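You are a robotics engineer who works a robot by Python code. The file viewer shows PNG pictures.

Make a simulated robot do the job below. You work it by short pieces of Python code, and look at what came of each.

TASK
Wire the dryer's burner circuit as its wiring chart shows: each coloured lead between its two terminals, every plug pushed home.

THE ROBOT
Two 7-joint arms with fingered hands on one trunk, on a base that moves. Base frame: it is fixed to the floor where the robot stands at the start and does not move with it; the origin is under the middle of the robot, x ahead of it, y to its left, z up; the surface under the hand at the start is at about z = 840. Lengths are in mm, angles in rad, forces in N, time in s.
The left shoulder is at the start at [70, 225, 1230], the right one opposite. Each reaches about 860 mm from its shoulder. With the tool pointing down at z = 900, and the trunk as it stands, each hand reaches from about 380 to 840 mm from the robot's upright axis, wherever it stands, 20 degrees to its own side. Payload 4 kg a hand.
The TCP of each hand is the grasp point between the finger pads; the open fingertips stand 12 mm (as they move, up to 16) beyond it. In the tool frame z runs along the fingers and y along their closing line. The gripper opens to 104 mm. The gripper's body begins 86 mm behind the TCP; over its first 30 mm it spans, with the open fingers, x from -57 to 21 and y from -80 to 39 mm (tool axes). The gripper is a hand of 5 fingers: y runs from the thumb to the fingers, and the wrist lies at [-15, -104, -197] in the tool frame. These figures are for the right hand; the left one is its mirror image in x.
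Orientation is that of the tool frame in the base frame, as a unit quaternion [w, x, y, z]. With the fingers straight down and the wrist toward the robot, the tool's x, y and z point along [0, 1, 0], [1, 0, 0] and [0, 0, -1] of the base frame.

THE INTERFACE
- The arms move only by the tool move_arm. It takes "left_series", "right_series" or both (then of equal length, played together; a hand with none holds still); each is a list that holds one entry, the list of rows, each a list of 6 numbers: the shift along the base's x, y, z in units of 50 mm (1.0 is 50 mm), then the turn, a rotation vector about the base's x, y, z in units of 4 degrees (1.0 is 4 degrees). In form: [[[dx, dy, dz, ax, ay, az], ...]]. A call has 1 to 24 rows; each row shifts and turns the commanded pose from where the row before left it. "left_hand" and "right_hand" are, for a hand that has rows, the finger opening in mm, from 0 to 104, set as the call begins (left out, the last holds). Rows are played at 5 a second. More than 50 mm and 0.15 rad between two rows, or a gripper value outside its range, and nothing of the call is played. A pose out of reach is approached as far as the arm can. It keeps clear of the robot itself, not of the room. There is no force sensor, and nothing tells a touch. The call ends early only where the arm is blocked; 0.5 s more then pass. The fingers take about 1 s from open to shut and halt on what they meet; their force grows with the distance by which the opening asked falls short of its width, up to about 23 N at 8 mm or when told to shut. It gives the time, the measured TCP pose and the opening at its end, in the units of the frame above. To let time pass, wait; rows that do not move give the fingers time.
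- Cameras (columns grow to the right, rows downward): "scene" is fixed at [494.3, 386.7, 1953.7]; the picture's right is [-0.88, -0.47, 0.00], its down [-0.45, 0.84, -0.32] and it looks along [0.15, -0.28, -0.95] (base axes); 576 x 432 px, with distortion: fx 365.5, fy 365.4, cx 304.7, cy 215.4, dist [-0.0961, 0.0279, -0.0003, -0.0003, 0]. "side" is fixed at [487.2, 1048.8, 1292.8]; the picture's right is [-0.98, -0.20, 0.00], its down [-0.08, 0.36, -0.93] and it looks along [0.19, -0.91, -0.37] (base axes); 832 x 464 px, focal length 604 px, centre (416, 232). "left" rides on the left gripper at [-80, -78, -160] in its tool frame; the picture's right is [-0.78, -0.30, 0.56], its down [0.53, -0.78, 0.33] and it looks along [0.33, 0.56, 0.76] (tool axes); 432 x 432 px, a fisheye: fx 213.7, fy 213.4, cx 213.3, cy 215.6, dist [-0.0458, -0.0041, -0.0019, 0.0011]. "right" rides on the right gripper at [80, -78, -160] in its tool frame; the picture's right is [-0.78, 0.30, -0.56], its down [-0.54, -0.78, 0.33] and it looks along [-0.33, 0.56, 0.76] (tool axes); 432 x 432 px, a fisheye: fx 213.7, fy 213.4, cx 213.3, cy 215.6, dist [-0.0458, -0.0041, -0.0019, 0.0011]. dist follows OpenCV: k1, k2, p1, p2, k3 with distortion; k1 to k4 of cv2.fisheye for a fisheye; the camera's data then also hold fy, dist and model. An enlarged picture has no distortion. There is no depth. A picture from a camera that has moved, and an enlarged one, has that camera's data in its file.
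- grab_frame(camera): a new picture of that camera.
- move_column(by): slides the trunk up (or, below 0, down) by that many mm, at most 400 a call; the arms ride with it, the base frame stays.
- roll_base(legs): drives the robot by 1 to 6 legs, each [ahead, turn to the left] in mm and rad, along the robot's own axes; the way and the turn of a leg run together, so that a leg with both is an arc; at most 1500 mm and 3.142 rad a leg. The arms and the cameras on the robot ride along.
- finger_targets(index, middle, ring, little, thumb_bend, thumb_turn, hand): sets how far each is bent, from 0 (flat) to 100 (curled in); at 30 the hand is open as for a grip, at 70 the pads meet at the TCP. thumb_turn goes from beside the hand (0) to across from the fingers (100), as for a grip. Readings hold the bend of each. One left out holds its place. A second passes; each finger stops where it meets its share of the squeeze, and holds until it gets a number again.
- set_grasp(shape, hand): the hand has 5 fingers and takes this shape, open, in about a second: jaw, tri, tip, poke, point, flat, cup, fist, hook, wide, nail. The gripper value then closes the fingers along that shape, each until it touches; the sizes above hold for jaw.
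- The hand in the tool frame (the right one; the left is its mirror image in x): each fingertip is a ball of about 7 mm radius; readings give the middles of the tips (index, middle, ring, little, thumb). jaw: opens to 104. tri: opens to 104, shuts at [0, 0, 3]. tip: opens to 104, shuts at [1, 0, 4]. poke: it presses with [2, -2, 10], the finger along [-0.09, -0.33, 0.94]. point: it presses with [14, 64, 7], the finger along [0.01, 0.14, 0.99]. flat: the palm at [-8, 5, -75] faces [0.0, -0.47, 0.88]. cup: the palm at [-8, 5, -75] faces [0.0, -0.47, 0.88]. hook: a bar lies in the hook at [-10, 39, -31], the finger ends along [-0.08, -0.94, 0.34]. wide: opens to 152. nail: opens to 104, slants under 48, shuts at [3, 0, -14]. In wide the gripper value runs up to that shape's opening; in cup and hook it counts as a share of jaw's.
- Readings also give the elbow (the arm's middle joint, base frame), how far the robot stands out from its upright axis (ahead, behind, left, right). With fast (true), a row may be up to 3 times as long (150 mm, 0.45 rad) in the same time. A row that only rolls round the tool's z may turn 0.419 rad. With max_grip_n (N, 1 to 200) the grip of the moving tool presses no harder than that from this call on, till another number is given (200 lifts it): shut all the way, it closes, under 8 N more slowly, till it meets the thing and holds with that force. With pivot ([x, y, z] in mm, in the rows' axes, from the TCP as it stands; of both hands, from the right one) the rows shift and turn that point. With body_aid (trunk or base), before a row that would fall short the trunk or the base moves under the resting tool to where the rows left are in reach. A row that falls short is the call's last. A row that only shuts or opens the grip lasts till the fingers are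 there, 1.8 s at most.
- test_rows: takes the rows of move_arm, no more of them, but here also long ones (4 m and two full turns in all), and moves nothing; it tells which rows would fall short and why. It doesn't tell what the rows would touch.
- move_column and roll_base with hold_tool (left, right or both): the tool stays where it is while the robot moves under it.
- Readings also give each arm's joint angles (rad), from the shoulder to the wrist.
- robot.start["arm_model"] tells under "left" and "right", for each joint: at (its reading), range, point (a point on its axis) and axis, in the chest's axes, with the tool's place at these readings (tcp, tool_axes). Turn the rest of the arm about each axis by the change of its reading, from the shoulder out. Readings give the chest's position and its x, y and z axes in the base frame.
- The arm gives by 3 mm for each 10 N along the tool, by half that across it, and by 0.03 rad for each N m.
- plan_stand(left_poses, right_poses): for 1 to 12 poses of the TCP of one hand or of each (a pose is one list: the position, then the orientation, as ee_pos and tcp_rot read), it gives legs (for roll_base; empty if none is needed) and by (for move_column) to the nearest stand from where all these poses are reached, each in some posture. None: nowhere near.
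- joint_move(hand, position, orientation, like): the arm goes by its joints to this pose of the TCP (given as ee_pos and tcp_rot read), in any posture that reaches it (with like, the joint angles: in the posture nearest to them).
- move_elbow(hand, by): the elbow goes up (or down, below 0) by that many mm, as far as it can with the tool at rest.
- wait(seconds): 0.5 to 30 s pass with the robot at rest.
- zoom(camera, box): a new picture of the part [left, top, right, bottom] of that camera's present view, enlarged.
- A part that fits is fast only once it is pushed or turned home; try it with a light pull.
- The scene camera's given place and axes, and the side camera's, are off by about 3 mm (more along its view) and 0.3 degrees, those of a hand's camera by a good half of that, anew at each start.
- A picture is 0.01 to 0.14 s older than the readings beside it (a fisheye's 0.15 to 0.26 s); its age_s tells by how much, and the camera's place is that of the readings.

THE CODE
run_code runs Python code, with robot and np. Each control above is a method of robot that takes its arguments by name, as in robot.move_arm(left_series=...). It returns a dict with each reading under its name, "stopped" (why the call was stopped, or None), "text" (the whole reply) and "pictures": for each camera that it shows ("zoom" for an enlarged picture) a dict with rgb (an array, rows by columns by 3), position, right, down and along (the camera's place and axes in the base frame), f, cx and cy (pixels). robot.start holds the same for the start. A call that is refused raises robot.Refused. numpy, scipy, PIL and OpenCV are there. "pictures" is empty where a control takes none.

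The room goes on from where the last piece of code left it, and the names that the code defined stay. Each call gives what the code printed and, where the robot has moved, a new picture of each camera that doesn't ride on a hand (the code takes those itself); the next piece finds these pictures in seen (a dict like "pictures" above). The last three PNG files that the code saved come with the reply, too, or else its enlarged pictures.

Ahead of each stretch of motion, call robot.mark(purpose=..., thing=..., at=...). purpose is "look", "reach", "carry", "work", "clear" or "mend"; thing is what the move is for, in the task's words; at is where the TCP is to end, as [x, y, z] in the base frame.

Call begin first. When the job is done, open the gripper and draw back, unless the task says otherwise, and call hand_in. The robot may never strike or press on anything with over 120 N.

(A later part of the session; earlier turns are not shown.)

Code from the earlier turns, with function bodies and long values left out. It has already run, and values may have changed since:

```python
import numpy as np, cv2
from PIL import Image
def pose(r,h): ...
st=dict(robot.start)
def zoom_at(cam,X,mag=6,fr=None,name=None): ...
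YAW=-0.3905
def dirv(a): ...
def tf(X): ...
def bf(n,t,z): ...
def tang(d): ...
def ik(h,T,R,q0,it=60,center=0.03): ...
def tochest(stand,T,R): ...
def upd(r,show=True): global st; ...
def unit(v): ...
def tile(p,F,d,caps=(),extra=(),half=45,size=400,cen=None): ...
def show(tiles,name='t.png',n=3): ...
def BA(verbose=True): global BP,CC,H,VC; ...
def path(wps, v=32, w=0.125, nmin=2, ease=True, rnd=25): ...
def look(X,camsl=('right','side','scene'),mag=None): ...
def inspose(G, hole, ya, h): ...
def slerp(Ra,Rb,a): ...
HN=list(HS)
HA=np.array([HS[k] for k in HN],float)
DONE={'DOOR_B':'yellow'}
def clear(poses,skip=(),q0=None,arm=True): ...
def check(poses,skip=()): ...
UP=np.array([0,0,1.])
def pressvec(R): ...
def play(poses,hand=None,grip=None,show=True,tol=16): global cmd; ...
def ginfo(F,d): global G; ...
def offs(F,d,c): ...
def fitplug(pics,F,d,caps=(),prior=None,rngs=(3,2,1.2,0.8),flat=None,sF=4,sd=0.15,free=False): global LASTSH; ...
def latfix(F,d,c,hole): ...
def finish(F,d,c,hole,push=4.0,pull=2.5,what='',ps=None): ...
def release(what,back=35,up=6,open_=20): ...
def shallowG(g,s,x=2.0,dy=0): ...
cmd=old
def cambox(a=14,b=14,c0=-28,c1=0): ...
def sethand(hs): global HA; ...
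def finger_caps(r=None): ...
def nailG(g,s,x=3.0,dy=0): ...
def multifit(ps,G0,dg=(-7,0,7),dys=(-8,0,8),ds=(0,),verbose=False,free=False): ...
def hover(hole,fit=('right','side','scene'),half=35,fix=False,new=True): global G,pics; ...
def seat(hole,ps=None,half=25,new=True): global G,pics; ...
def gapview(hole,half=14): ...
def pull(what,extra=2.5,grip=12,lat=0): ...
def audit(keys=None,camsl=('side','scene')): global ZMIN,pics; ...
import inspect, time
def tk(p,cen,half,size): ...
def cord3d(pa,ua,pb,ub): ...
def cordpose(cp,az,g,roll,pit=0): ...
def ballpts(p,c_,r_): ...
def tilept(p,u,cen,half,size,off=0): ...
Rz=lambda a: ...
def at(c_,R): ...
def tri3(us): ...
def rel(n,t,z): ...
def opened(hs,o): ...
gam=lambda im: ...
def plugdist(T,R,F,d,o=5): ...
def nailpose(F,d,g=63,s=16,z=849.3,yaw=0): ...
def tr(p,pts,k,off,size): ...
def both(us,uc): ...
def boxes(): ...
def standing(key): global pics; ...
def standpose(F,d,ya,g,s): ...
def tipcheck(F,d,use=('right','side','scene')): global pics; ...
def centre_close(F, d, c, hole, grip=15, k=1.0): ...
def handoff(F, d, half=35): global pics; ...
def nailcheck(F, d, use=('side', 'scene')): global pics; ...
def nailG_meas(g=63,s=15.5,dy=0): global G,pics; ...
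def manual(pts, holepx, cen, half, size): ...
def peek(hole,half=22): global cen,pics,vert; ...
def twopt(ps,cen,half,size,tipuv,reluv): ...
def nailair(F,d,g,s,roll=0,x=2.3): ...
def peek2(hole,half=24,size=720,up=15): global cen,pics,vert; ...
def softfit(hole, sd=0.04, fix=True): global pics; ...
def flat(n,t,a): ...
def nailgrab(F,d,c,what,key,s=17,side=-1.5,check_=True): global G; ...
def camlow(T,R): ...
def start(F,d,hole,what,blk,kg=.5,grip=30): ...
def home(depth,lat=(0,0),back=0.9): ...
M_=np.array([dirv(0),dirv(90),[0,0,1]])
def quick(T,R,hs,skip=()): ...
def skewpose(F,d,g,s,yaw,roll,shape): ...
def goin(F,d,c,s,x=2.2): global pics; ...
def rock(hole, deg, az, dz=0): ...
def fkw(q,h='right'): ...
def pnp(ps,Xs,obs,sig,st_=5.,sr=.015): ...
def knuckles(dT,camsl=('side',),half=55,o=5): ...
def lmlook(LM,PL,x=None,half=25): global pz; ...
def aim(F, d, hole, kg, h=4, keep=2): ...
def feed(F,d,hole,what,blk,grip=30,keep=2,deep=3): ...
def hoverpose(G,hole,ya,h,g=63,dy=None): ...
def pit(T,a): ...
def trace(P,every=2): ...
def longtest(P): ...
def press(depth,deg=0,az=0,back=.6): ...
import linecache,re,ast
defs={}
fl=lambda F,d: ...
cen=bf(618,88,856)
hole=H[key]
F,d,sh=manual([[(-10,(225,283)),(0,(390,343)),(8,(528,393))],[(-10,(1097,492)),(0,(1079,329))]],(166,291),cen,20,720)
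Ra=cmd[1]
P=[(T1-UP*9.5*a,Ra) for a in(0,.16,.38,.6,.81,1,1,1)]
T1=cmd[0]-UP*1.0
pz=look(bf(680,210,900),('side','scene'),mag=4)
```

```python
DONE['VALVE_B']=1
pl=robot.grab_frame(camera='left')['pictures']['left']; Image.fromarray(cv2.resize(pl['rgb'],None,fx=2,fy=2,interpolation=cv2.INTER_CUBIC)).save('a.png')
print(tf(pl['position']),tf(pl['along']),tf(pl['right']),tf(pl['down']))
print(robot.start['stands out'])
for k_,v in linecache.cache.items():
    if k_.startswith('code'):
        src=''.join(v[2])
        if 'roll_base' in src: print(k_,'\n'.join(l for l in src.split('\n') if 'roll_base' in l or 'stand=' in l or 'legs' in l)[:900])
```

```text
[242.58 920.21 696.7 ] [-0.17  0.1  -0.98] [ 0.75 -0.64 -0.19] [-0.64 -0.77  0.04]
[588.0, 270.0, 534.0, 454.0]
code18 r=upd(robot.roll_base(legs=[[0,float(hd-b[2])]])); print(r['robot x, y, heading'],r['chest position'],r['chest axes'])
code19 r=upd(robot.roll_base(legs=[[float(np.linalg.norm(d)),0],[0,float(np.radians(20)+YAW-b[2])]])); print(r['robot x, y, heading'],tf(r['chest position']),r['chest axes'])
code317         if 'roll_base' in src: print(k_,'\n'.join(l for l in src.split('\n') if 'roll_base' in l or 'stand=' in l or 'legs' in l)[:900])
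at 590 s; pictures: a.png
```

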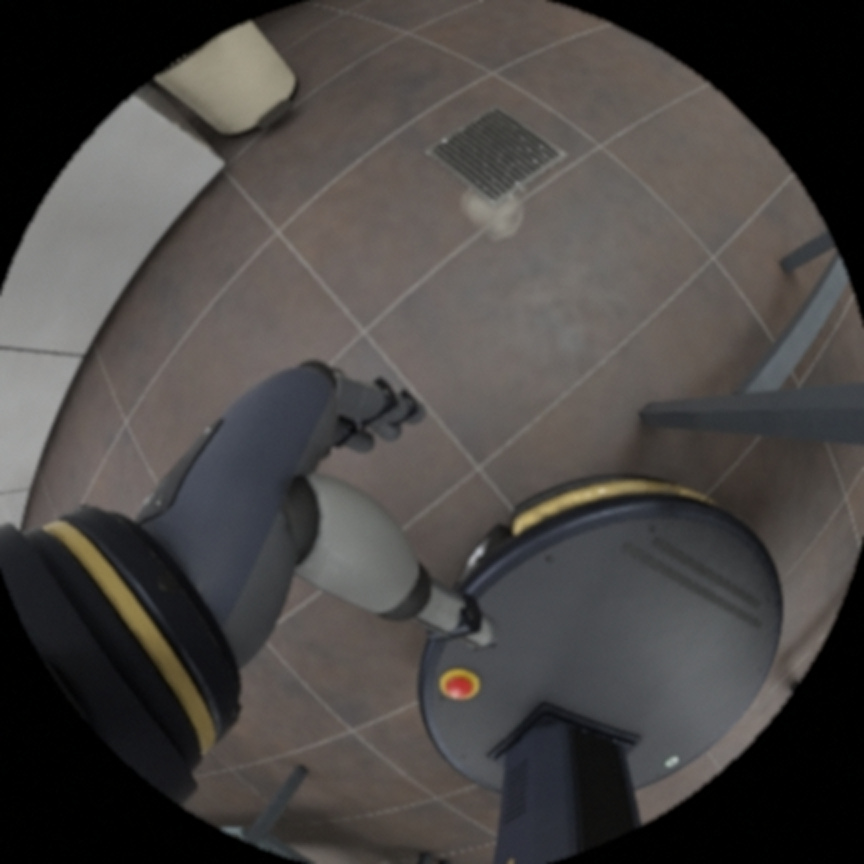

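```python
fl=lambda F,d:[(F[2]-847.0)/.1,d[2]/.005]
pb=look(bf(765,-50,847),('scene','side'))
Fb2,db2,n_,e_=fitplug(pb,bf(768,-77,847),dirv(-150),prior=fl,caps=finger_caps(),rngs=(4,2.5,1.3,.8)); print(tf(Fb2),tang(db2),n_,e_)
Fb,db,n_,e_=fitplug(pb,bf(748,-40,847),dirv(-150),prior=fl,caps=finger_caps(),rngs=(4,2.5,1.3,.8)); print(tf(Fb),tang(db),n_,e_)
show([tile(pb[0],Fb2,db2,half=30),tile(pb[0],Fb,db,half=30),tile(pb[1],Fb2,db2,half=30)],'b.png')
Gn=nailG(62,17,3,dy=-4)
jobs=[('blue pick',*nailpose(Fb2,db2,62.5,17,849.3,-8)),('IGNITER_B',*inspose(Gn,H['IGNITER_B'],116,-14)),('twin',*skewpose(bf(608,10,850),unit(dirv(-145)-UP*.35),66,17,-4,0,'nail')),('SENSOR_B',*inspose(Gn,H['SENSOR_B'],116,-14))]
qs0=[np.array([0.3,1.0,-0.3,0.8,-1.3,1.5,0.7]),np.array([0,.9,0,.9,-.8,1.2,0]),np.array([0,1.1,-.3,1.2,-1.1,1.2,1.]),np.array([-.3,.7,.4,1.3,-1,1.2,0])]
def evalstand(sd):
    out=[]
    for (n_,T_,R_),q0 in zip(jobs,qs0):
        Tc,Rc,Rb=tochest(sd,T_,R_); q,e,mg,Pp=ik('right',Tc,Rc,q0); out.append(f'{mg:.2f}/{q[3]:.2f}'+('!' if e>1 else ''))
    print(sd,out)
for sd in [(240,190,45,1338),(240,170,55,1338),(220,150,60,1338),(200,120,60,1338),(200,120,75,1338),(220,100,75,1338),(180,60,75,1338),(220,60,90,1338),(240,190,45,1260),(200,150,60,1260),(180,150,60,1220)]: evalstand(sd)
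```

```text
[768.33 -76.26 846.98] -152.05052165659572 [63, 14] 0.11421500577944536
[748.5  -39.35 847.02] -152.18481793611636 [63, 7] 0.10782430544326393
(240, 190, 45, 1338) ['0.49/0.75', '0.36/1.68', '0.30/1.84', '0.27/1.93']
(240, 170, 55, 1338) ['0.59/0.80', '0.35/1.68', '0.26/1.86', '0.19/1.92']
(220, 150, 60, 1338) ['0.54/0.69', '0.36/1.65', '0.26/1.82', '0.20/1.91']
(200, 120, 60, 1338) ['0.50/0.63', '0.37/1.66', '0.30/1.81', '0.25/1.92']
(200, 120, 75, 1338) ['0.26/0.30', '0.35/1.55', '0.23/1.73', '0.15/1.84']
(220, 100, 75, 1338) ['0.23/0.69', '0.31/1.64', '0.22/1.82', '0.10/1.90']
(180, 60, 75, 1338) ['0.42/0.46', '0.35/1.62', '0.29/1.77', '0.22/1.90']
(220, 60, 90, 1338) ['0.21/0.47', '0.19/1.57', '0.20/1.76', '0.02/1.85']
(240, 190, 45, 1260) ['0.57/1.07', '0.41/1.92', '0.46/2.05', '0.23/2.19']
(200, 150, 60, 1260) ['0.30/0.90', '0.42/1.85', '0.22/1.97', '0.22/2.14']
(180, 150, 60, 1220) ['0.21/0.90', '0.48/1.91', '0.21/2.00', '0.25/2.23']
at 590 s; pictures: b.png
```

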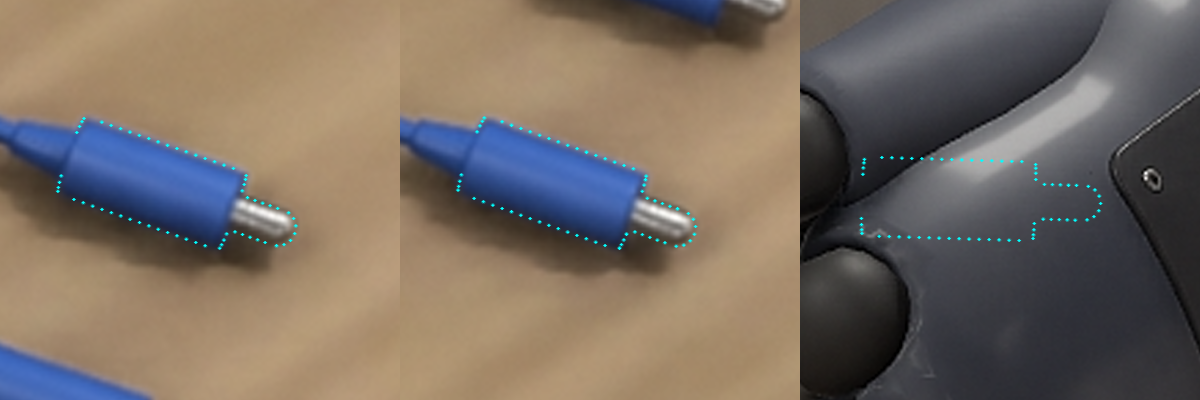

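```python
Tr=release('green plug in VALVE B',back=40,up=10,open_=18)
R0=cmd[1].copy(); Rq=slerp(R0,nailpose(bf(500,250,847),dirv(185),62.5,17,849.3,-8)[1],.3)
P=path([(cmd[0]-R0[:,2]*16+UP*1,R0),(Tr,R0),(bf(570,225,965),slerp(R0,Rq,.5)),(bf(530,235,1000),Rq)],v=22,rnd=10); check(P,skip=['VALVE','plug VALVE_B']); trace(P,3); play(P); time.sleep(.5)
print(tf(st['right_elbow']),st['stands out'])
audit(['VALVE_B','VALVE_A','SENSOR_A','IGNITER_A'])
def sweep(poses):
    b=np.array(st['robot x, y, heading']); B0=tf([b[0],b[1],0]); h0=np.degrees(b[2]-YAW); T,R=pose(st,'right')
    X=(T+HA[:,:3]@R.T)@M_.T; w=X[HN.index('wrist')]; el=tf(st['right_elbow']); X=np.vstack([X,[w+(el-w)*a for a in(.25,.5,.75,1)]]); r_=np.r_[HA[:,3],50,55,58,65]; worst=1e9; low=1e9
    for n_,t_,h_ in poses:
        a=np.radians(h_-h0); Rr=np.array([[np.cos(a),-np.sin(a),0],[np.sin(a),np.cos(a),0],[0,0,1]]); Y=(X-B0)@Rr.T+[n_,t_,0]
        dn=(847+0.318*(Y[:,2]-840)-Y[:,0])*0.953-r_; worst=min(worst,dn.min()); m=(Y[:,0]+r_>640); low=min(low,(Y[m,2]-r_[m]).min() if m.any() else 1e9)
    print('start',B0.round(),round(h0,1),'chart',round(worst),'lowest point over the blocks',round(low))
sweep([(143.6,547,h_) for h_ in range(20,106,4)]+[(143.6+91*a,547-357*a,104.3) for a in np.linspace(0,1,9)]+[(235,190,h_) for h_ in range(104,44,-4)])
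```

```text
t 590.7 TCP [669.5 254.5 880.9] err [ 2.8 -1.   1.2] 0.1 tips [2.7, 14.8, -14.4] [2.8, -17.3, -15.4] q [-0.3  0.6  0.5  1.3 -1.1  1.3  0.1]
rows 11 ik 0.0 margin 0.41 | plug SENSOR_A:15(tmcp,0), plug VALVE_A:17(idip,0), VALVEc:19(ttip,0), table:22(cam,0)
0 [659. 251. 885.] [-0.4  0.6  0.4  1.3 -1.   1.2  0.1] 0.73 0 21.2
3 [618. 235. 923.] [-0.6  0.6  0.6  1.5 -1.1  1.3  0.3] 0.56 0 69.5
6 [574. 226. 961.] [-0.7  0.5  0.8  1.8 -1.2  1.4  0.6] 0.49 0 135.2
9 [535. 234. 996.] [-0.7  0.5  0.9  2.  -1.3  1.5  1. ] 0.42 0 206.7
10 [ 530.  235. 1000.] [-0.7  0.5  0.9  2.  -1.3  1.5  1. ] 0.41 0 215.5
Traceback (most recent call last):
  File "code319", line 3, in <module>
    P=path([(cmd[0]-R0[:,2]*16+UP*1,R0),(Tr,R0),(bf(570,225,965),slerp(R0,Rq,.5)),(bf(530,235,1000),Rq)],v=22,rnd=10); check(P,skip=['VALVE','plug VALVE_B']); trace(P,3); play(P); time.sleep(.5)
                                                                                                                                                                           ~~~~^^^
  File "code65", line 9, in play
    T,R=pose(r,'right'); e=T-cmd[0]; er=np.degrees(Rot.from_matrix(R@cmd[1].T).as_rotvec())
        ~~~~^^^^^^^^^^^
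  File "code11", line 5, in pose
    def pose(r,h): return np.array(r[h+'_ee_pos'],float),Rq(r[h+'_tcp_rot'])
                                                         ~~^^^^^^^^^^^^^^^^^
TypeError: 'numpy.ndarray' object is not callable
at 593 s; pictures: scene, side
```

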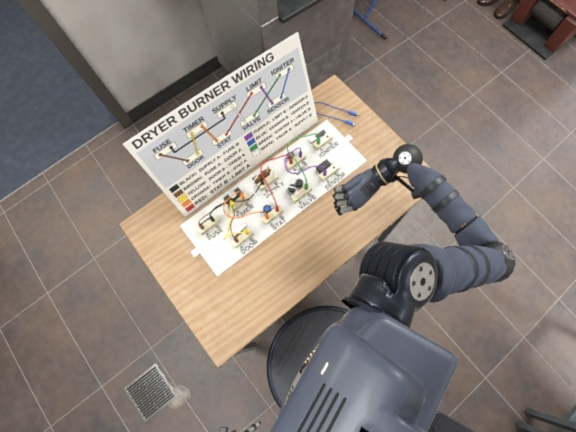

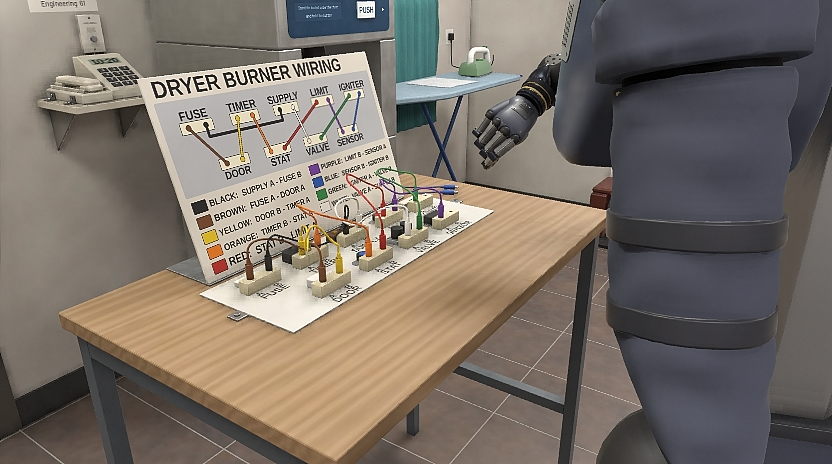

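```python
Rride=Rq.copy(); exec(defs['Rq'][-1][1],globals())
T,R=pose(st,'right'); print(tf(T),tf(cmd[0]),tf(st['right_elbow']),st['stands out'],st['right_joint angles'])
audit()
def sweep(poses):
    b=np.array(st['robot x, y, heading']); B0=tf([b[0],b[1],0]); h0=np.degrees(b[2]-YAW); T,R=pose(st,'right')
    X=(T+HA[:,:3]@R.T)@M_.T; w=X[HN.index('wrist')]; el=tf(st['right_elbow']); X=np.vstack([X,[w+(el-w)*a for a in(.25,.5,.75,1)]]); r_=np.r_[HA[:,3],50,55,58,65]; worst=1e9; low=1e9
    for n_,t_,h_ in poses:
        a=np.radians(h_-h0); Rr=np.array([[np.cos(a),-np.sin(a),0],[np.sin(a),np.cos(a),0],[0,0,1]]); Y=(X-B0)@Rr.T+[n_,t_,0]
        dn=(847+0.318*(Y[:,2]-840)-Y[:,0])*0.953-r_; worst=min(worst,dn.min()); m=(Y[:,0]+r_>640); low=min(low,(Y[m,2]-r_[m]).min() if m.any() else 1e9)
    print('start',B0.round(),round(h0,1),'chart',round(worst),'lowest point over the blocks',round(low))
sweep([(143.6,547,h_) for h_ in range(20,106,4)]+[(143.6+91*a,547-357*a,104.3) for a in np.linspace(0,1,9)]+[(235,190,h_) for h_ in range(104,44,-4)])
```

```text
[ 531.81  234.92 1002.9 ] [ 530.  235. 1000.] [ 162.39  112.8  1155.6 ] [282.0, 270.0, 414.0, 609.0] [-0.881, 0.553, 0.904, 2.009, -1.232, 1.372, 0.967]
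DOOR_B front-hole [ 0.   -0.06 -0.43] tilt(n,t) [0.1 0.2] sh [0. 0.] scores [(82, -0.4), (82, -0.4)]
FUSE_A front-hole [ 0.23 -0.31 -0.39] tilt(n,t) [ 0.8 -0.3] sh [0. 0.] scores [(80, -0.4), (80, -0.4)]
DOOR_A front-hole [ 0.02  0.03 -0.25] tilt(n,t) [0.2 1.3] sh [0. 0.] scores [(85, -0.2), (85, -0.3)]
SUPPLY_A front-hole [ 0.07 -0.06 -0.26] tilt(n,t) [-0.3  0.6] sh [0. 0.] scores [(53, -0.3), (53, -0.3)]
FUSE_B front-hole [ 0.04 -0.09 -0.39] tilt(n,t) [-0.2 -0.9] sh [0. 0.] scores [(81, -0.4), (81, -0.4)]
TIMER_A front-hole [ 0.07 -0.22 -0.37] tilt(n,t) [-0.4  0.8] sh [0. 0.] scores [(53, -0.4), (53, -0.3)]
TIMER_B front-hole [ 0.22 -0.19 -0.47] tilt(n,t) [-0.2  0.2] sh [0. 0.] scores [(79, -0.5), (78, -0.5)]
STAT_A front-hole [ 0.04 -0.09 -0.01] tilt(n,t) [ 2.1 -1.2] sh [0. 0.] scores [(80, -0.0), (79, -0.0)]
SUPPLY_B front-hole [ 0.01 -0.   -0.08] tilt(n,t) [ 2.  -1.3] sh [0. 0.] scores [(44, -0.1), (44, -0.1)]
VALVE_A front-hole [-0.07 -0.09 -0.24] tilt(n,t) [ 0.4 -2.2] sh [0. 0.] scores [(52, -0.2), (51, -0.2)]
LIMIT_A front-hole [ 0.12 -0.37 -0.19] tilt(n,t) [-0.9  0.1] sh [0. 0.] scores [(70, -0.2), (70, -0.2)]
STAT_B front-hole [ 0.08 -0.16 -0.15] tilt(n,t) [ 1.2 -1.2] sh [0. 0.] scores [(87, -0.1), (87, -0.2)]
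LIMIT_B front-hole [ 0.12 -0.1  -0.11] tilt(n,t) [-0.8 -0.1] sh [0. 0.] scores [(74, -0.1), (74, -0.1)]
SENSOR_A front-hole [ 0.03 -0.16 -0.1 ] tilt(n,t) [-1.   0.8] sh [0. 0.] scores [(80, -0.1), (79, -0.1)]
IGNITER_A front-hole [ 0.11 -0.28 -0.15] tilt(n,t) [-0.6  0.3] sh [0. 0.] scores [(63, -0.2), (59, 0.7)]
VALVE_B front-hole [ 0.13 -0.14 -0.08] tilt(n,t) [ 0.7 -1. ] sh [0. 0.] scores [(81, -0.1), (80, -0.1)]
start [145. 550.   0.] 20.2 chart 87 lowest point over the blocks 1003
at 593 s; pictures: t.png
```

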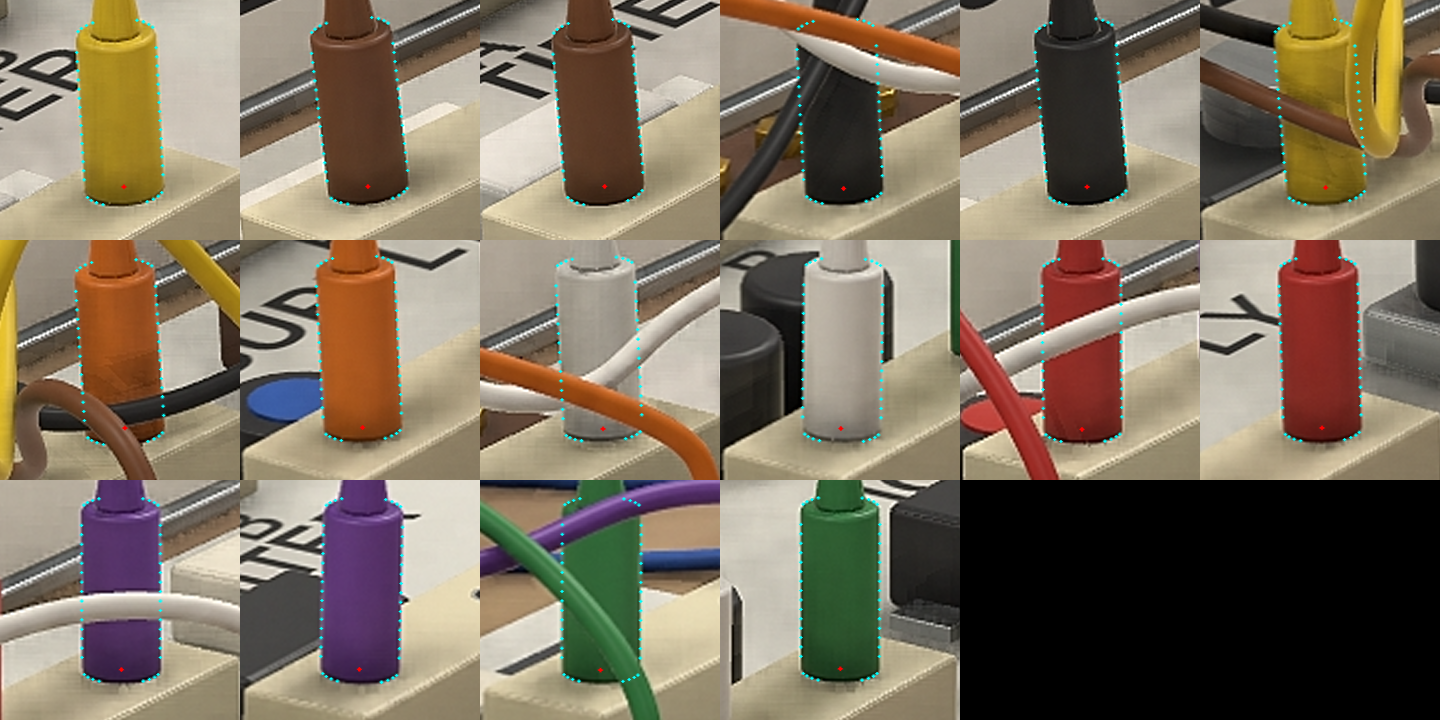

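```python
b=np.array(st['robot x, y, heading']); B0=tf([b[0],b[1],0]); h0=b[2]-YAW; v=np.array([235,190])-B0[:2]; hb=np.arctan2(-v[1],-v[0])
legs=[[0,float(hb-h0)],[-float(np.linalg.norm(v)),0],[0,float(np.radians(45)-hb)]]; print(legs)
Tp,Rp=nailpose(Fb2,db2,62.5,17,849.3,-8)
robot.mark(purpose='reach',thing='blue plug',at=list(Tp))
r=upd(robot.roll_base(legs=legs)); print(r['stopped'],r['robot x, y, heading'],r['stands out'])
T,R=pose(st,'right'); cmd=[T.copy(),R.copy()]
b=np.array(st['robot x, y, heading']); ch=tf(st['chest position']); stand=(ch[0],ch[1],np.degrees(np.arctan2(st['chest axes'][0][1],st['chest axes'][0][0])-YAW),ch[2]); print(stand,tf(T),tang(R[:,1]),tf(R[:,2]))
```

```text
[[0, 1.4625479742598309], [-371.01705879397286, 0], [0, -1.0296498108623826]]
t 602.0 stop None TCP [ 731.8   81.3 1002.1] gap 18.9 q [-0.88  0.56  0.9   2.01 -1.23  1.37  0.96] elb [ 456. -197. 1155.] chest z 1339.5
None [297.2, 77.4, 0.427] [282.0, 270.0, 414.0, 610.0]
(np.float64(245.76644278549333), np.float64(183.4624637373129), np.float64(46.89382749965322), np.float64(1339.5)) [ 731.76   81.26 1002.1 ] 133.8761207757061 [ 0.35  0.49 -0.8 ]
at 602 s; pictures: scene, side
```

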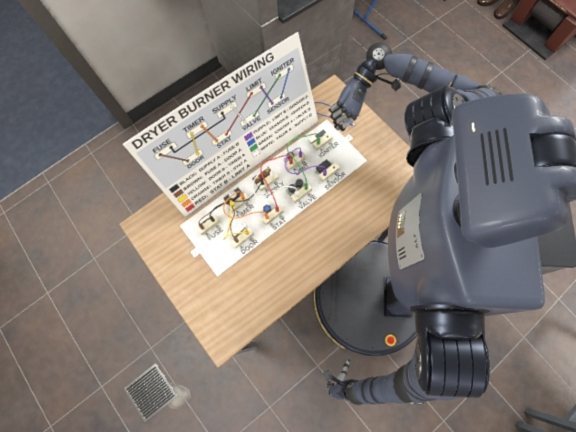

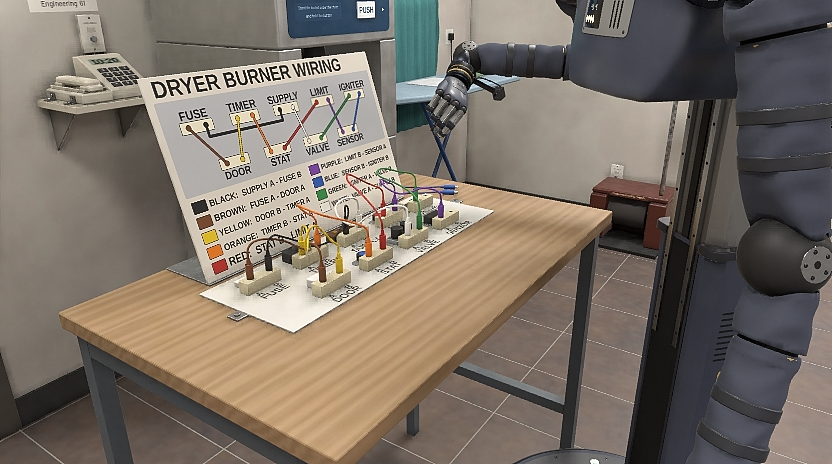

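```python
ps2=[pb[0],zoom_at('side',bf(765,-50,847),mag=6)]
Fb2,db2,n_,e_=fitplug(ps2,Fb2,db2,prior=fl); print(tf(Fb2),tang(db2),n_,e_)
Fb,db,n_,e_=fitplug(ps2,Fb,db,prior=fl); print(tf(Fb),tang(db),n_,e_)
show([tile(ps2[0],Fb2,db2,half=30),tile(ps2[1],Fb2,db2,half=30),tile(ps2[1],Fb,db,half=30)],'b.png')
Tp,Rp=nailpose(Fb2,db2,62.5,17,849.3,-8); Tp=Tp-Rp[:,1]*1.8; print(plugdist(Tp,Rp,Fb,db),tang(Rp[:,1]))
R0=cmd[1].copy()
wps=[(bf(762,-25,945),slerp(R0,Rp,.7)),(Tp+UP*45,Rp),(Tp+UP*18,Rp)]
P=path(wps,v=30,w=0.13); P+=[P[-1]]*2; c_=check(P+[(Tp,Rp)]); trace(P,4); assert c_>0
play(P,hand=19); time.sleep(.6)
c=nailcheck(Fb2,db2); print(tf(c).round(1)); offs(Fb2,db2,c)
```

```text
[768.29 -76.3  846.96] -152.23140922318737 [63, 63] 0.09278154531603273
[748.43 -39.38 847.02] -152.1213678078607 [63, 63] 0.0936612570169685
-1.4044960217271925 109.76859077681263
rows 15 ik 0.0 margin 0.36 | table:3(rpip,14), chart:56(lmcp,14), IGNITERc:72(rmcp,14), IGNITER:73(ipip,14)
0 [734.  73. 997.] [-0.7  0.5  0.9  2.  -1.3  1.5  1.1] 0.4 0 218.1
4 [752.   9. 963.] [-0.8  0.7  0.9  1.7 -1.4  1.6  1.4] 0.37 0 243.9
8 [773. -54. 905.] [-0.7  1.1  0.4  1.2 -1.1  1.6  1.4] 0.42 0 223.7
12 [780. -71. 853.] [ 0.   1.3 -1.   0.9 -0.6  1.4  1.2] 0.61 0 177.7
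13 [780. -71. 853.] [ 0.1  1.3 -1.   0.9 -0.6  1.4  1.2] 0.62 0 177.7
t 604.8 TCP [780.9 -70.5 852.2] err [ 1.2  0.6 -1.1] 0.1 tips [2.8, 17.5, -13.6] [1.8, -16.9, -15.0] q [-0.3  1.   0.1  0.9 -1.3  1.7  1.4]
tip shift [-1.3 -1.2  1. ] [0.  0.3] edges 40
[783.8 -69.9 867. ]
outward 19.9 y 1.5 s 16.7
at 605 s; pictures: scene, side, b.png, t.png
```

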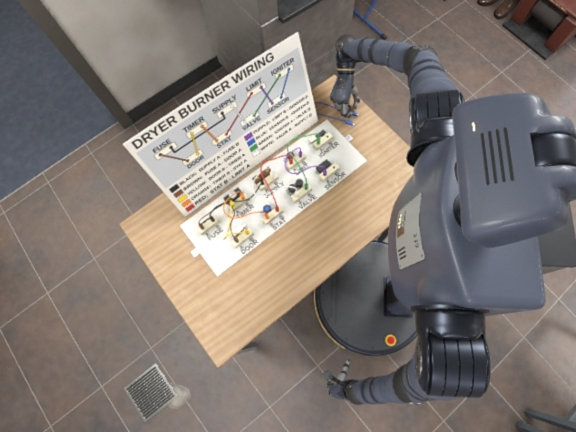

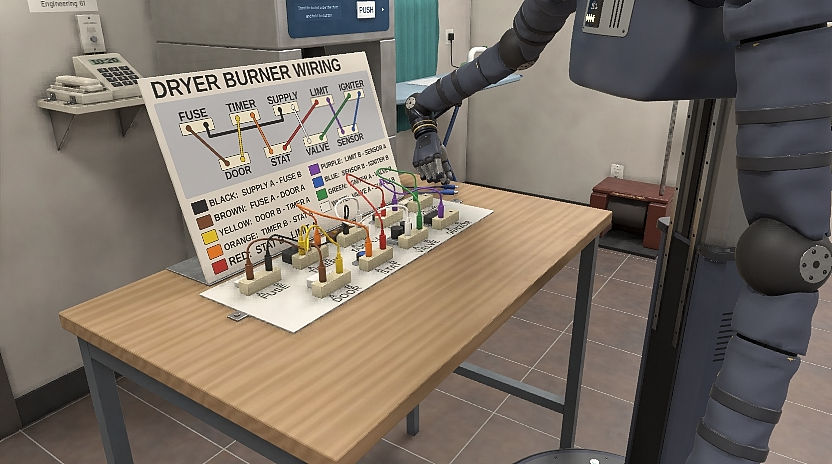

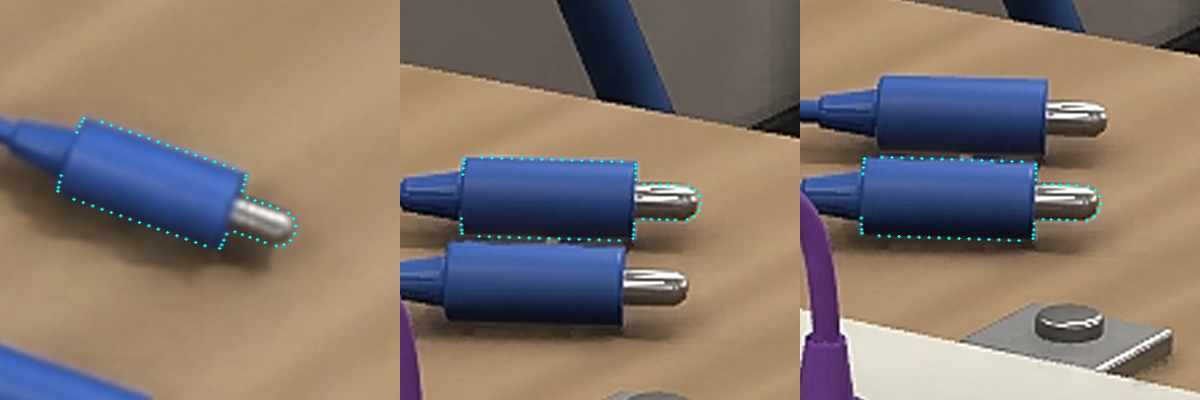

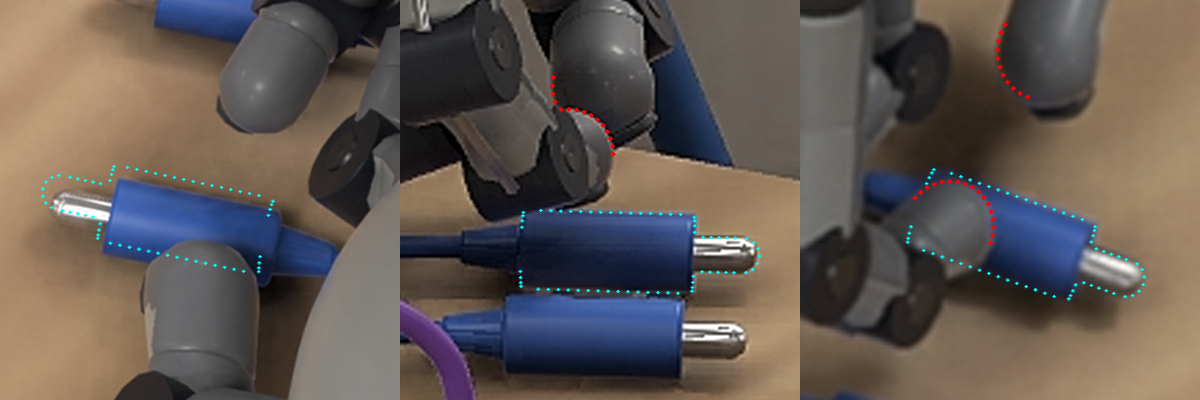

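```python
key='IGNITER_B'; hole=H[key]
nailgrab(Fb2,db2,c,'blue plug',key,s=18,side=-1.5)
F,d=nailG_meas(63,18,-6)
pz=look(bf(790,10,860),('side','scene'),mag=3.5)
Image.fromarray(pz[0]['rgb']).save('b.png'); Image.fromarray(pz[1]['rgb']).save('c.png')
```

```text
rows 4 ik 0.0 margin 0.5 | table:3(rpip,3), chart:55(lmcp,3), IGNITERc:71(rmcp,3), IGNITER:73(ipip,3)
t 605.9 TCP [780.6 -69.5 834.8] err [-0.   1.1 -0.7] 0.2 tips [2.8, 17.5, -13.6] [1.8, -16.9, -15.0] q [-0.2  1.   0.   0.8 -1.3  1.7  1.3]
tip shift [-1.7  1.8  1. ] [-4.6  0.3] edges 34
[783.1 -66.  849.5] wanted [784.7 -69.3 849.2]
Traceback (most recent call last):
  File "code323", line 2, in <module>
    nailgrab(Fb2,db2,c,'blue plug',key,s=18,side=-1.5)
    ~~~~~~~~^^^^^^^^^^^^^^^^^^^^^^^^^^^^^^^^^^^^^^^^^^
  File "code200", line 7, in nailgrab
    if np.linalg.norm((c-want)[:2])>3 or c[2]-want[2]>2.5: raise RuntimeError('off')
                                                           ^^^^^^^^^^^^^^^^^^^^^^^^^
RuntimeError: off
at 606 s; pictures: scene, side, t.png
```

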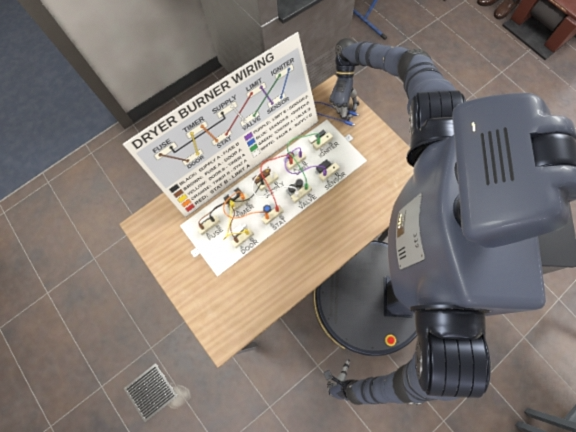

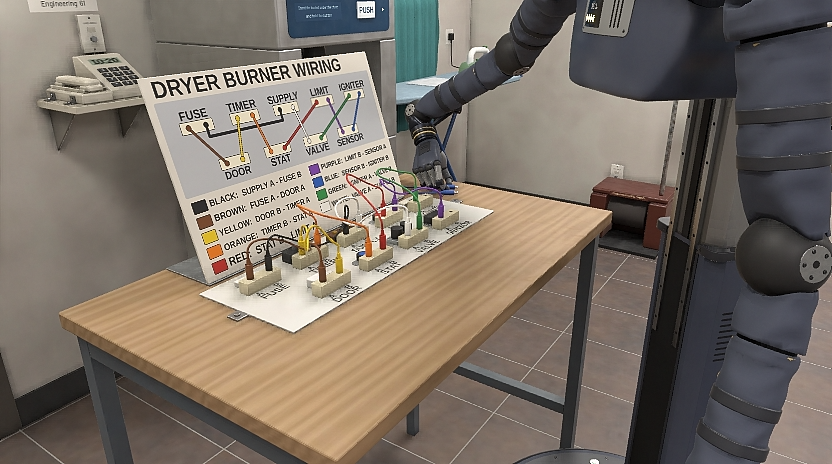

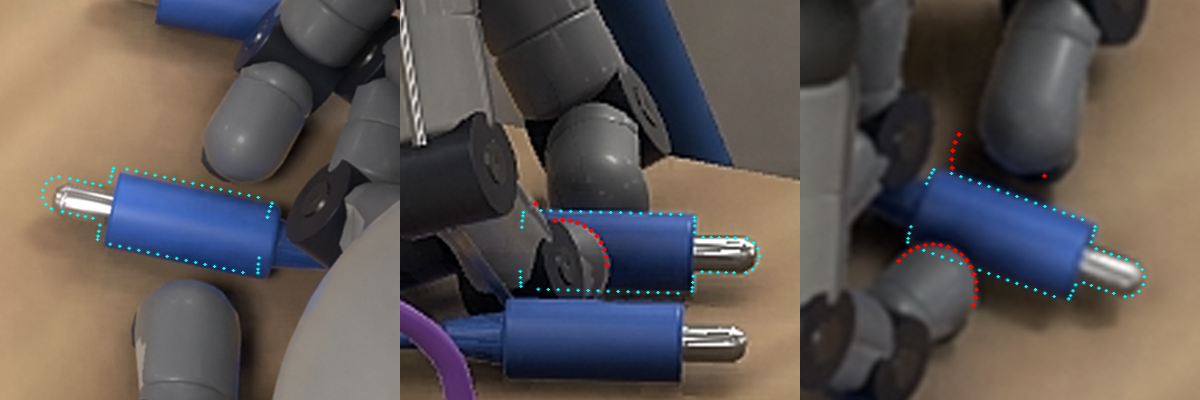

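```python
Rp=cmd[1].copy(); Tg=cmd[0]-UP*.6-db2*.8
play([(Tg,Rp)]*5,hand=0,grip=5)
robot.mark(purpose='carry',thing='blue plug to IGNITER B',at=list(hole+UP*25))
play([(Tg+UP*z,Rp) for z in(5,13,21,26,26,26)]); time.sleep(.6)
F,d=nailG_meas(63,18,-6)
pz=look(bf(790,10,860),('side','scene'),mag=3.5)
Image.fromarray(pz[0]['rgb']).save('b.png'); Image.fromarray(pz[1]['rgb']).save('c.png')
```

```text
t 607.4 TCP [780.5 -69.5 834.8] err [-0.8  0.7 -0.1] 0.2 tips [3.0, 9.7, -14.2] [3.0, -12.8, -15.3] q [-0.2  1.   0.   0.8 -1.3  1.7  1.3]
t 608.7 TCP [782.4 -68.8 861.6] err [1.  1.5 0.7] 0.2 tips [4.1, 9.4, -12.7] [3.0, -13.0, -14.7] q [-0.3  1.1  0.1  0.9 -1.3  1.7  1.4]
score 78 gamma 60.1 dy -6.2 s 18.4 outward 0.9 tip dist 22.4
(array([19.01, -3.52, -3.8 ]), array([ 0.86, -0.11,  0.5 ])) [1.12 1.33]
at 609 s; pictures: scene, side, t.png, b.png, c.png
```

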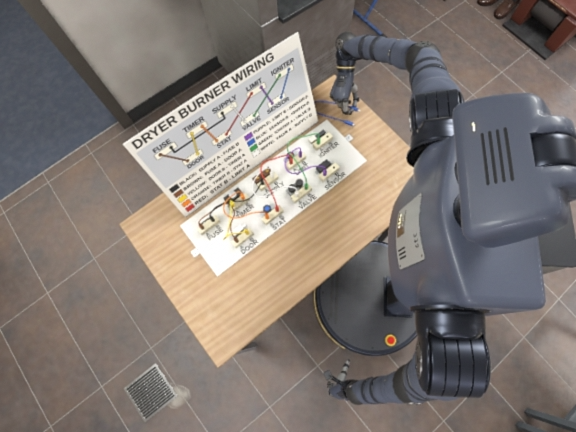

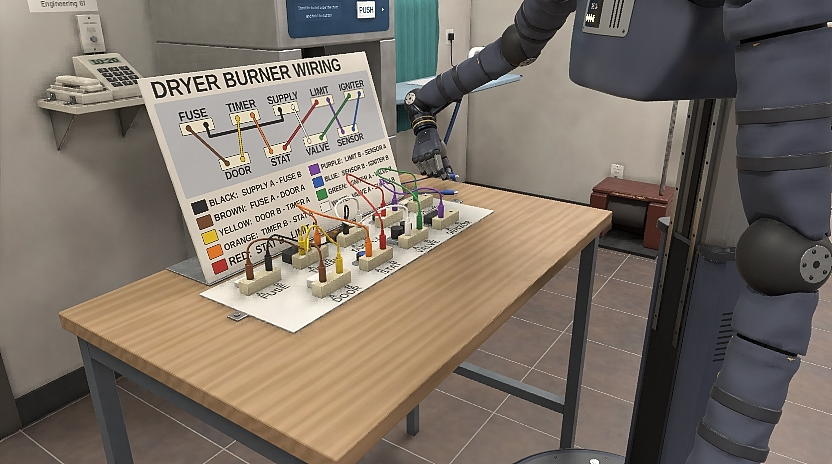

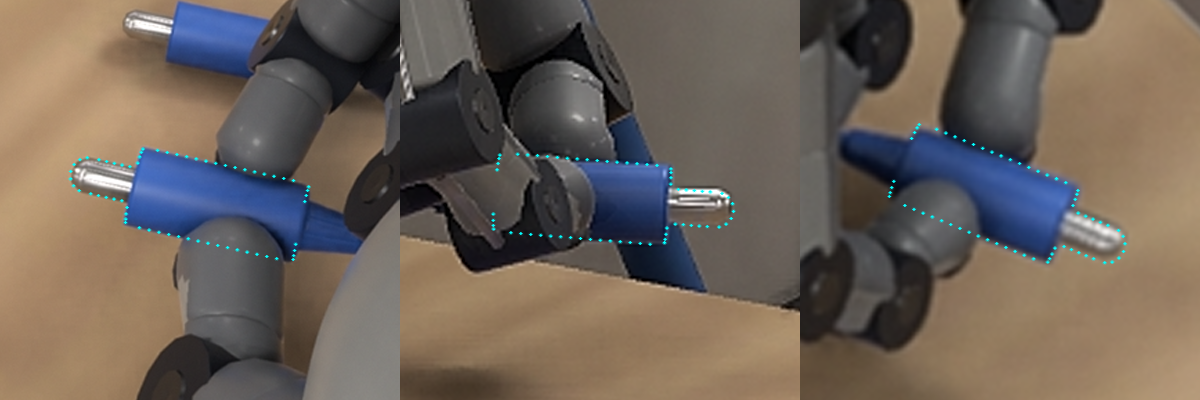

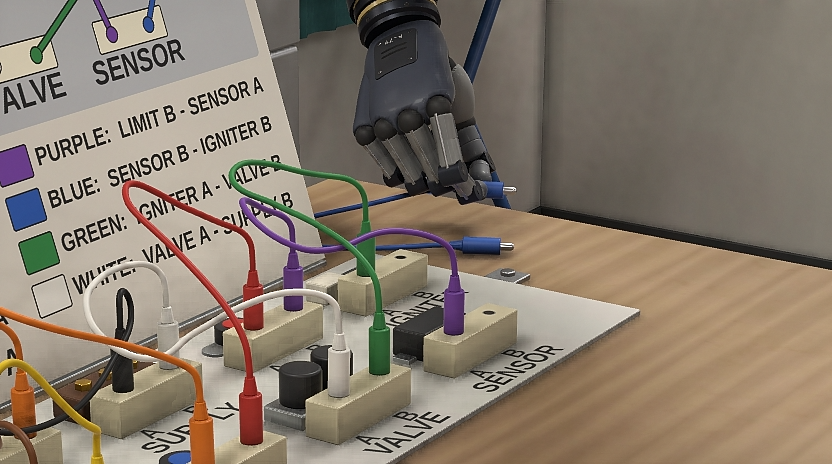

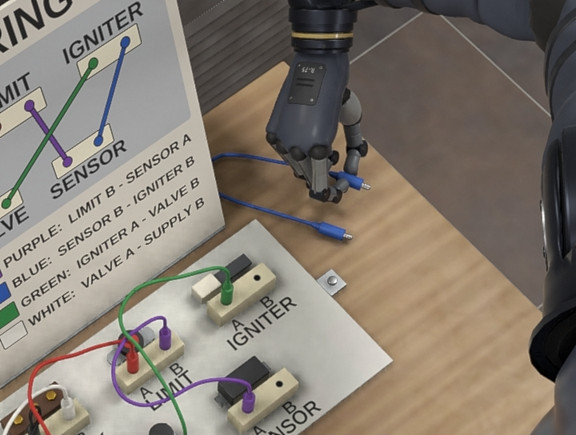

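```python
Th,Rh=hoverpose(nailG(68,18,2.,dy=-3),hole,116,8,62,dy=-4); R0=cmd[1].copy()
Tend=inspose(nailG(62,18,3,dy=-4),hole,116,-10.5)[0]; print(camlow(Tend,Rh)); clear([(Tend,Rh)],skip=['IGNITER'],q0=np.array([0,.9,0,1.5,-.8,1.2,0]))
wps=[(bf(735,-72,902),slerp(R0,Rh,.25)),(bf(680,-20,936),slerp(R0,Rh,.8)),(bf(722,56,936),Rh),(Th+UP*20-Rh[:,2]*10,Rh),(Th,Rh)]
P=path(wps,v=26,w=0.12,rnd=22); P+=[P[-1]]*2; c_=check(P,skip=['IGNITER']); assert c_>3; trace(P,4)
play(P,hand=0,grip=16); time.sleep(.6); peek2(hole,half=22,up=12)
pz=look(bf(760,30,890),('side','scene'),mag=3.5)
Image.fromarray(pz[0]['rgb']).save('b.png'); Image.fromarray(pz[1]['rgb']).save('c.png')
```

```text
(np.float64(18.3), array([631., -66., 863.]), 655)
rows 1 ik 0.0 margin 0.38 | plug IGNITER_A:10(idip,0), IGNITERc:21(ttip,0), table:23(cam,0), SENSORc:38(ipip,0)
rows 21 ik 0.0 margin 0.33 | plug IGNITER_A:6(idip,18), table:35(tip,0), IGNITERc:36(ttip,18), SENSORc:54(ipip,18)
0 [774. -70. 867.] [-0.5  1.3 -0.1  1.  -0.9  1.4  1.3] 0.6 0 190.6
4 [727. -65. 907.] [-0.8  0.6  0.9  1.6 -1.5  1.6  1.3] 0.33 0 202.9
8 [698. -37. 925.] [-0.8  0.2  1.1  1.9 -1.5  1.5  0.9] 0.34 0 169.7
12 [697.  11. 936.] [-0.8 -0.   1.1  1.9 -1.4  1.4  0.5] 0.37 0 110.6
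16 [760.  73. 921.] [-0.7  0.1  0.9  1.8 -1.3  1.2  0.4] 0.47 0 57.8
20 [770.  79. 900.] [-0.7  0.1  0.8  1.8 -1.3  1.1  0.3] 0.5 0 36.8
t 613.0 TCP [768.8  78.  900.8] err [-1.5 -0.8  0.7] 0.2 tips [3.5, 8.1, -13.3] [3.0, -13.0, -14.7] q [-0.7  0.2  0.8  1.8 -1.2  1.   0.3]
at 613 s; pictures: scene, side, u.png, b.png, c.png
```

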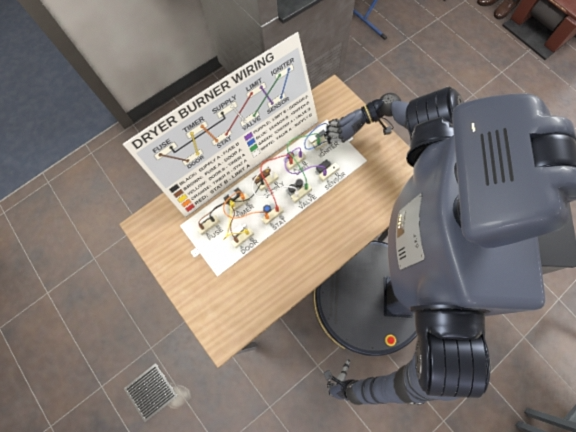

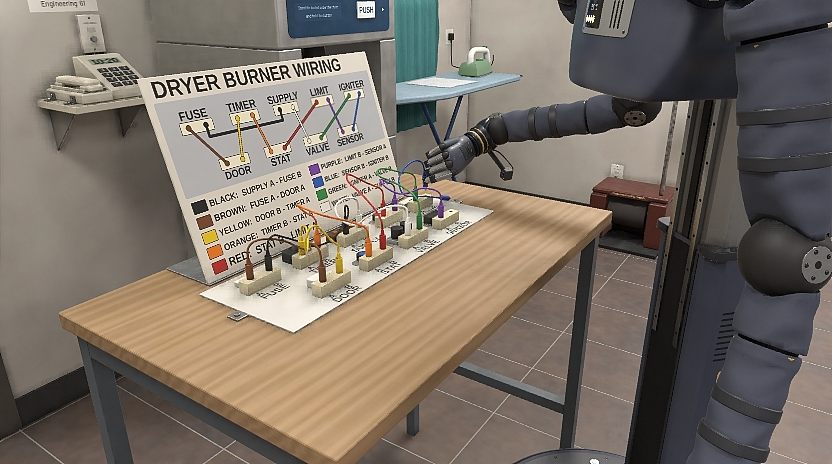

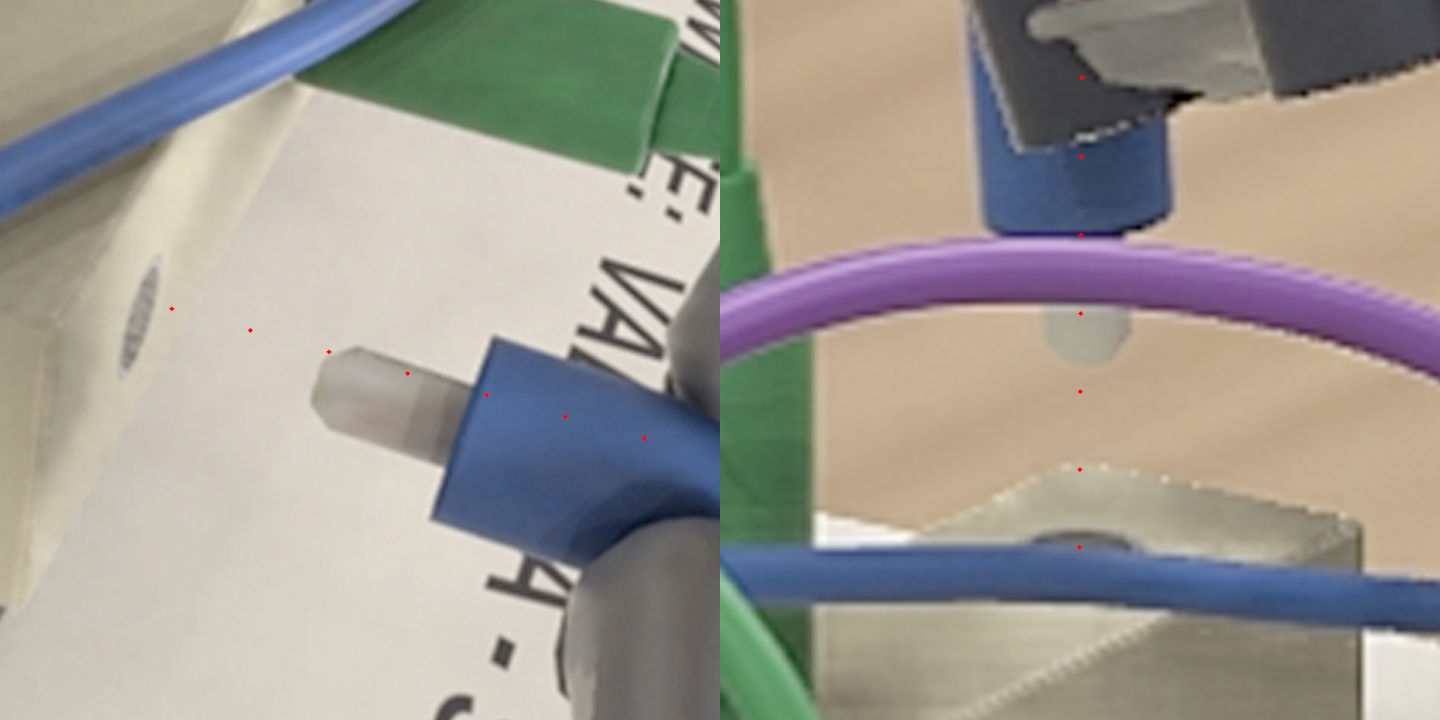

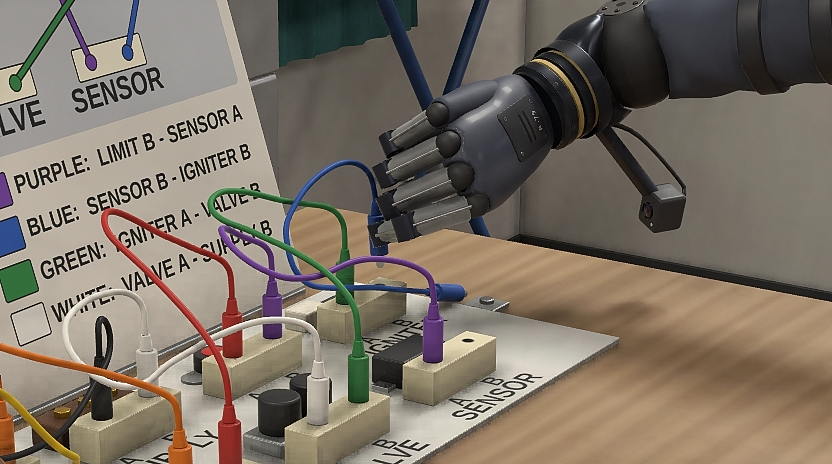

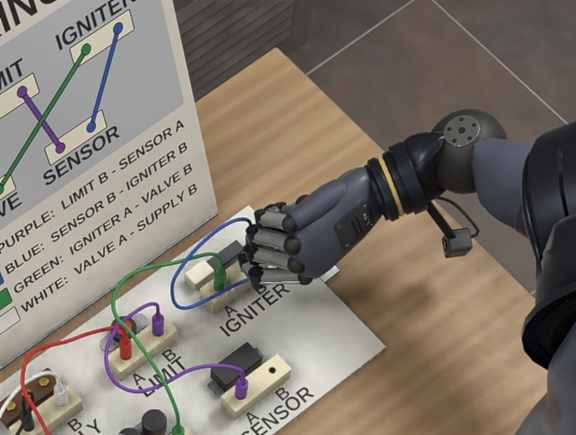

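```python
F,d,sh=manual([[(-10,(314,381)),(0,(464,428)),(8,(593,470))],[(-10,(1089,366)),(0,(1079,213)),(6.3,(1071,115))]],(141,318),cen,22,720); print(sh); ginfo(F,d)
Ta,Ra=aim(F,d,hole,.15,h=3.0,keep=2.5); print(camlow(Ta-UP*14,Ra))
P=path([(Ta,Ra)],v=4,w=0.05,ease=False)+[(Ta,Ra)]*2; check(P,skip=['IGNITER']); play(P); time.sleep(.6); peek2(hole,half=20,up=10)
pz=look(bf(760,90,890),('side','scene','right'))
show([gam(tile(p,None,None,half=90,size=500,cen=bf(760,90,890))) for p in pz],'b.png')
```

```text
tip-hole [ 0.1 -1.3 11.1] tilt [3.9 1.5] res [-0.3 -0.1  0.2  0.1 -0.  -0.1  0.   0.1 -0.1 -0.1  0.  -0.2 -0.1  0. ]
[-1.86  0.59]
gamma 66.1 dy -3.6 s 15.8 outward 2.7 tip dist 21.1
(np.float64(12.8), array([635., -64., 858.]), 658)
rows 5 ik 0.0 margin 0.49 | plug IGNITER_A:5(idip,2), IGNITERc:29(ttip,2), table:31(cam,2), SENSORc:46(ipip,2)
t 614.4 TCP [768.9  78.5 893.2] err [-1.  -1.5  1.1] 0.3 tips [3.5, 8.1, -13.3] [3.0, -13.0, -14.7] q [-0.7  0.2  0.7  1.7 -1.2  1.   0.2]
at 614 s; pictures: scene, side, u.png, b.png
```

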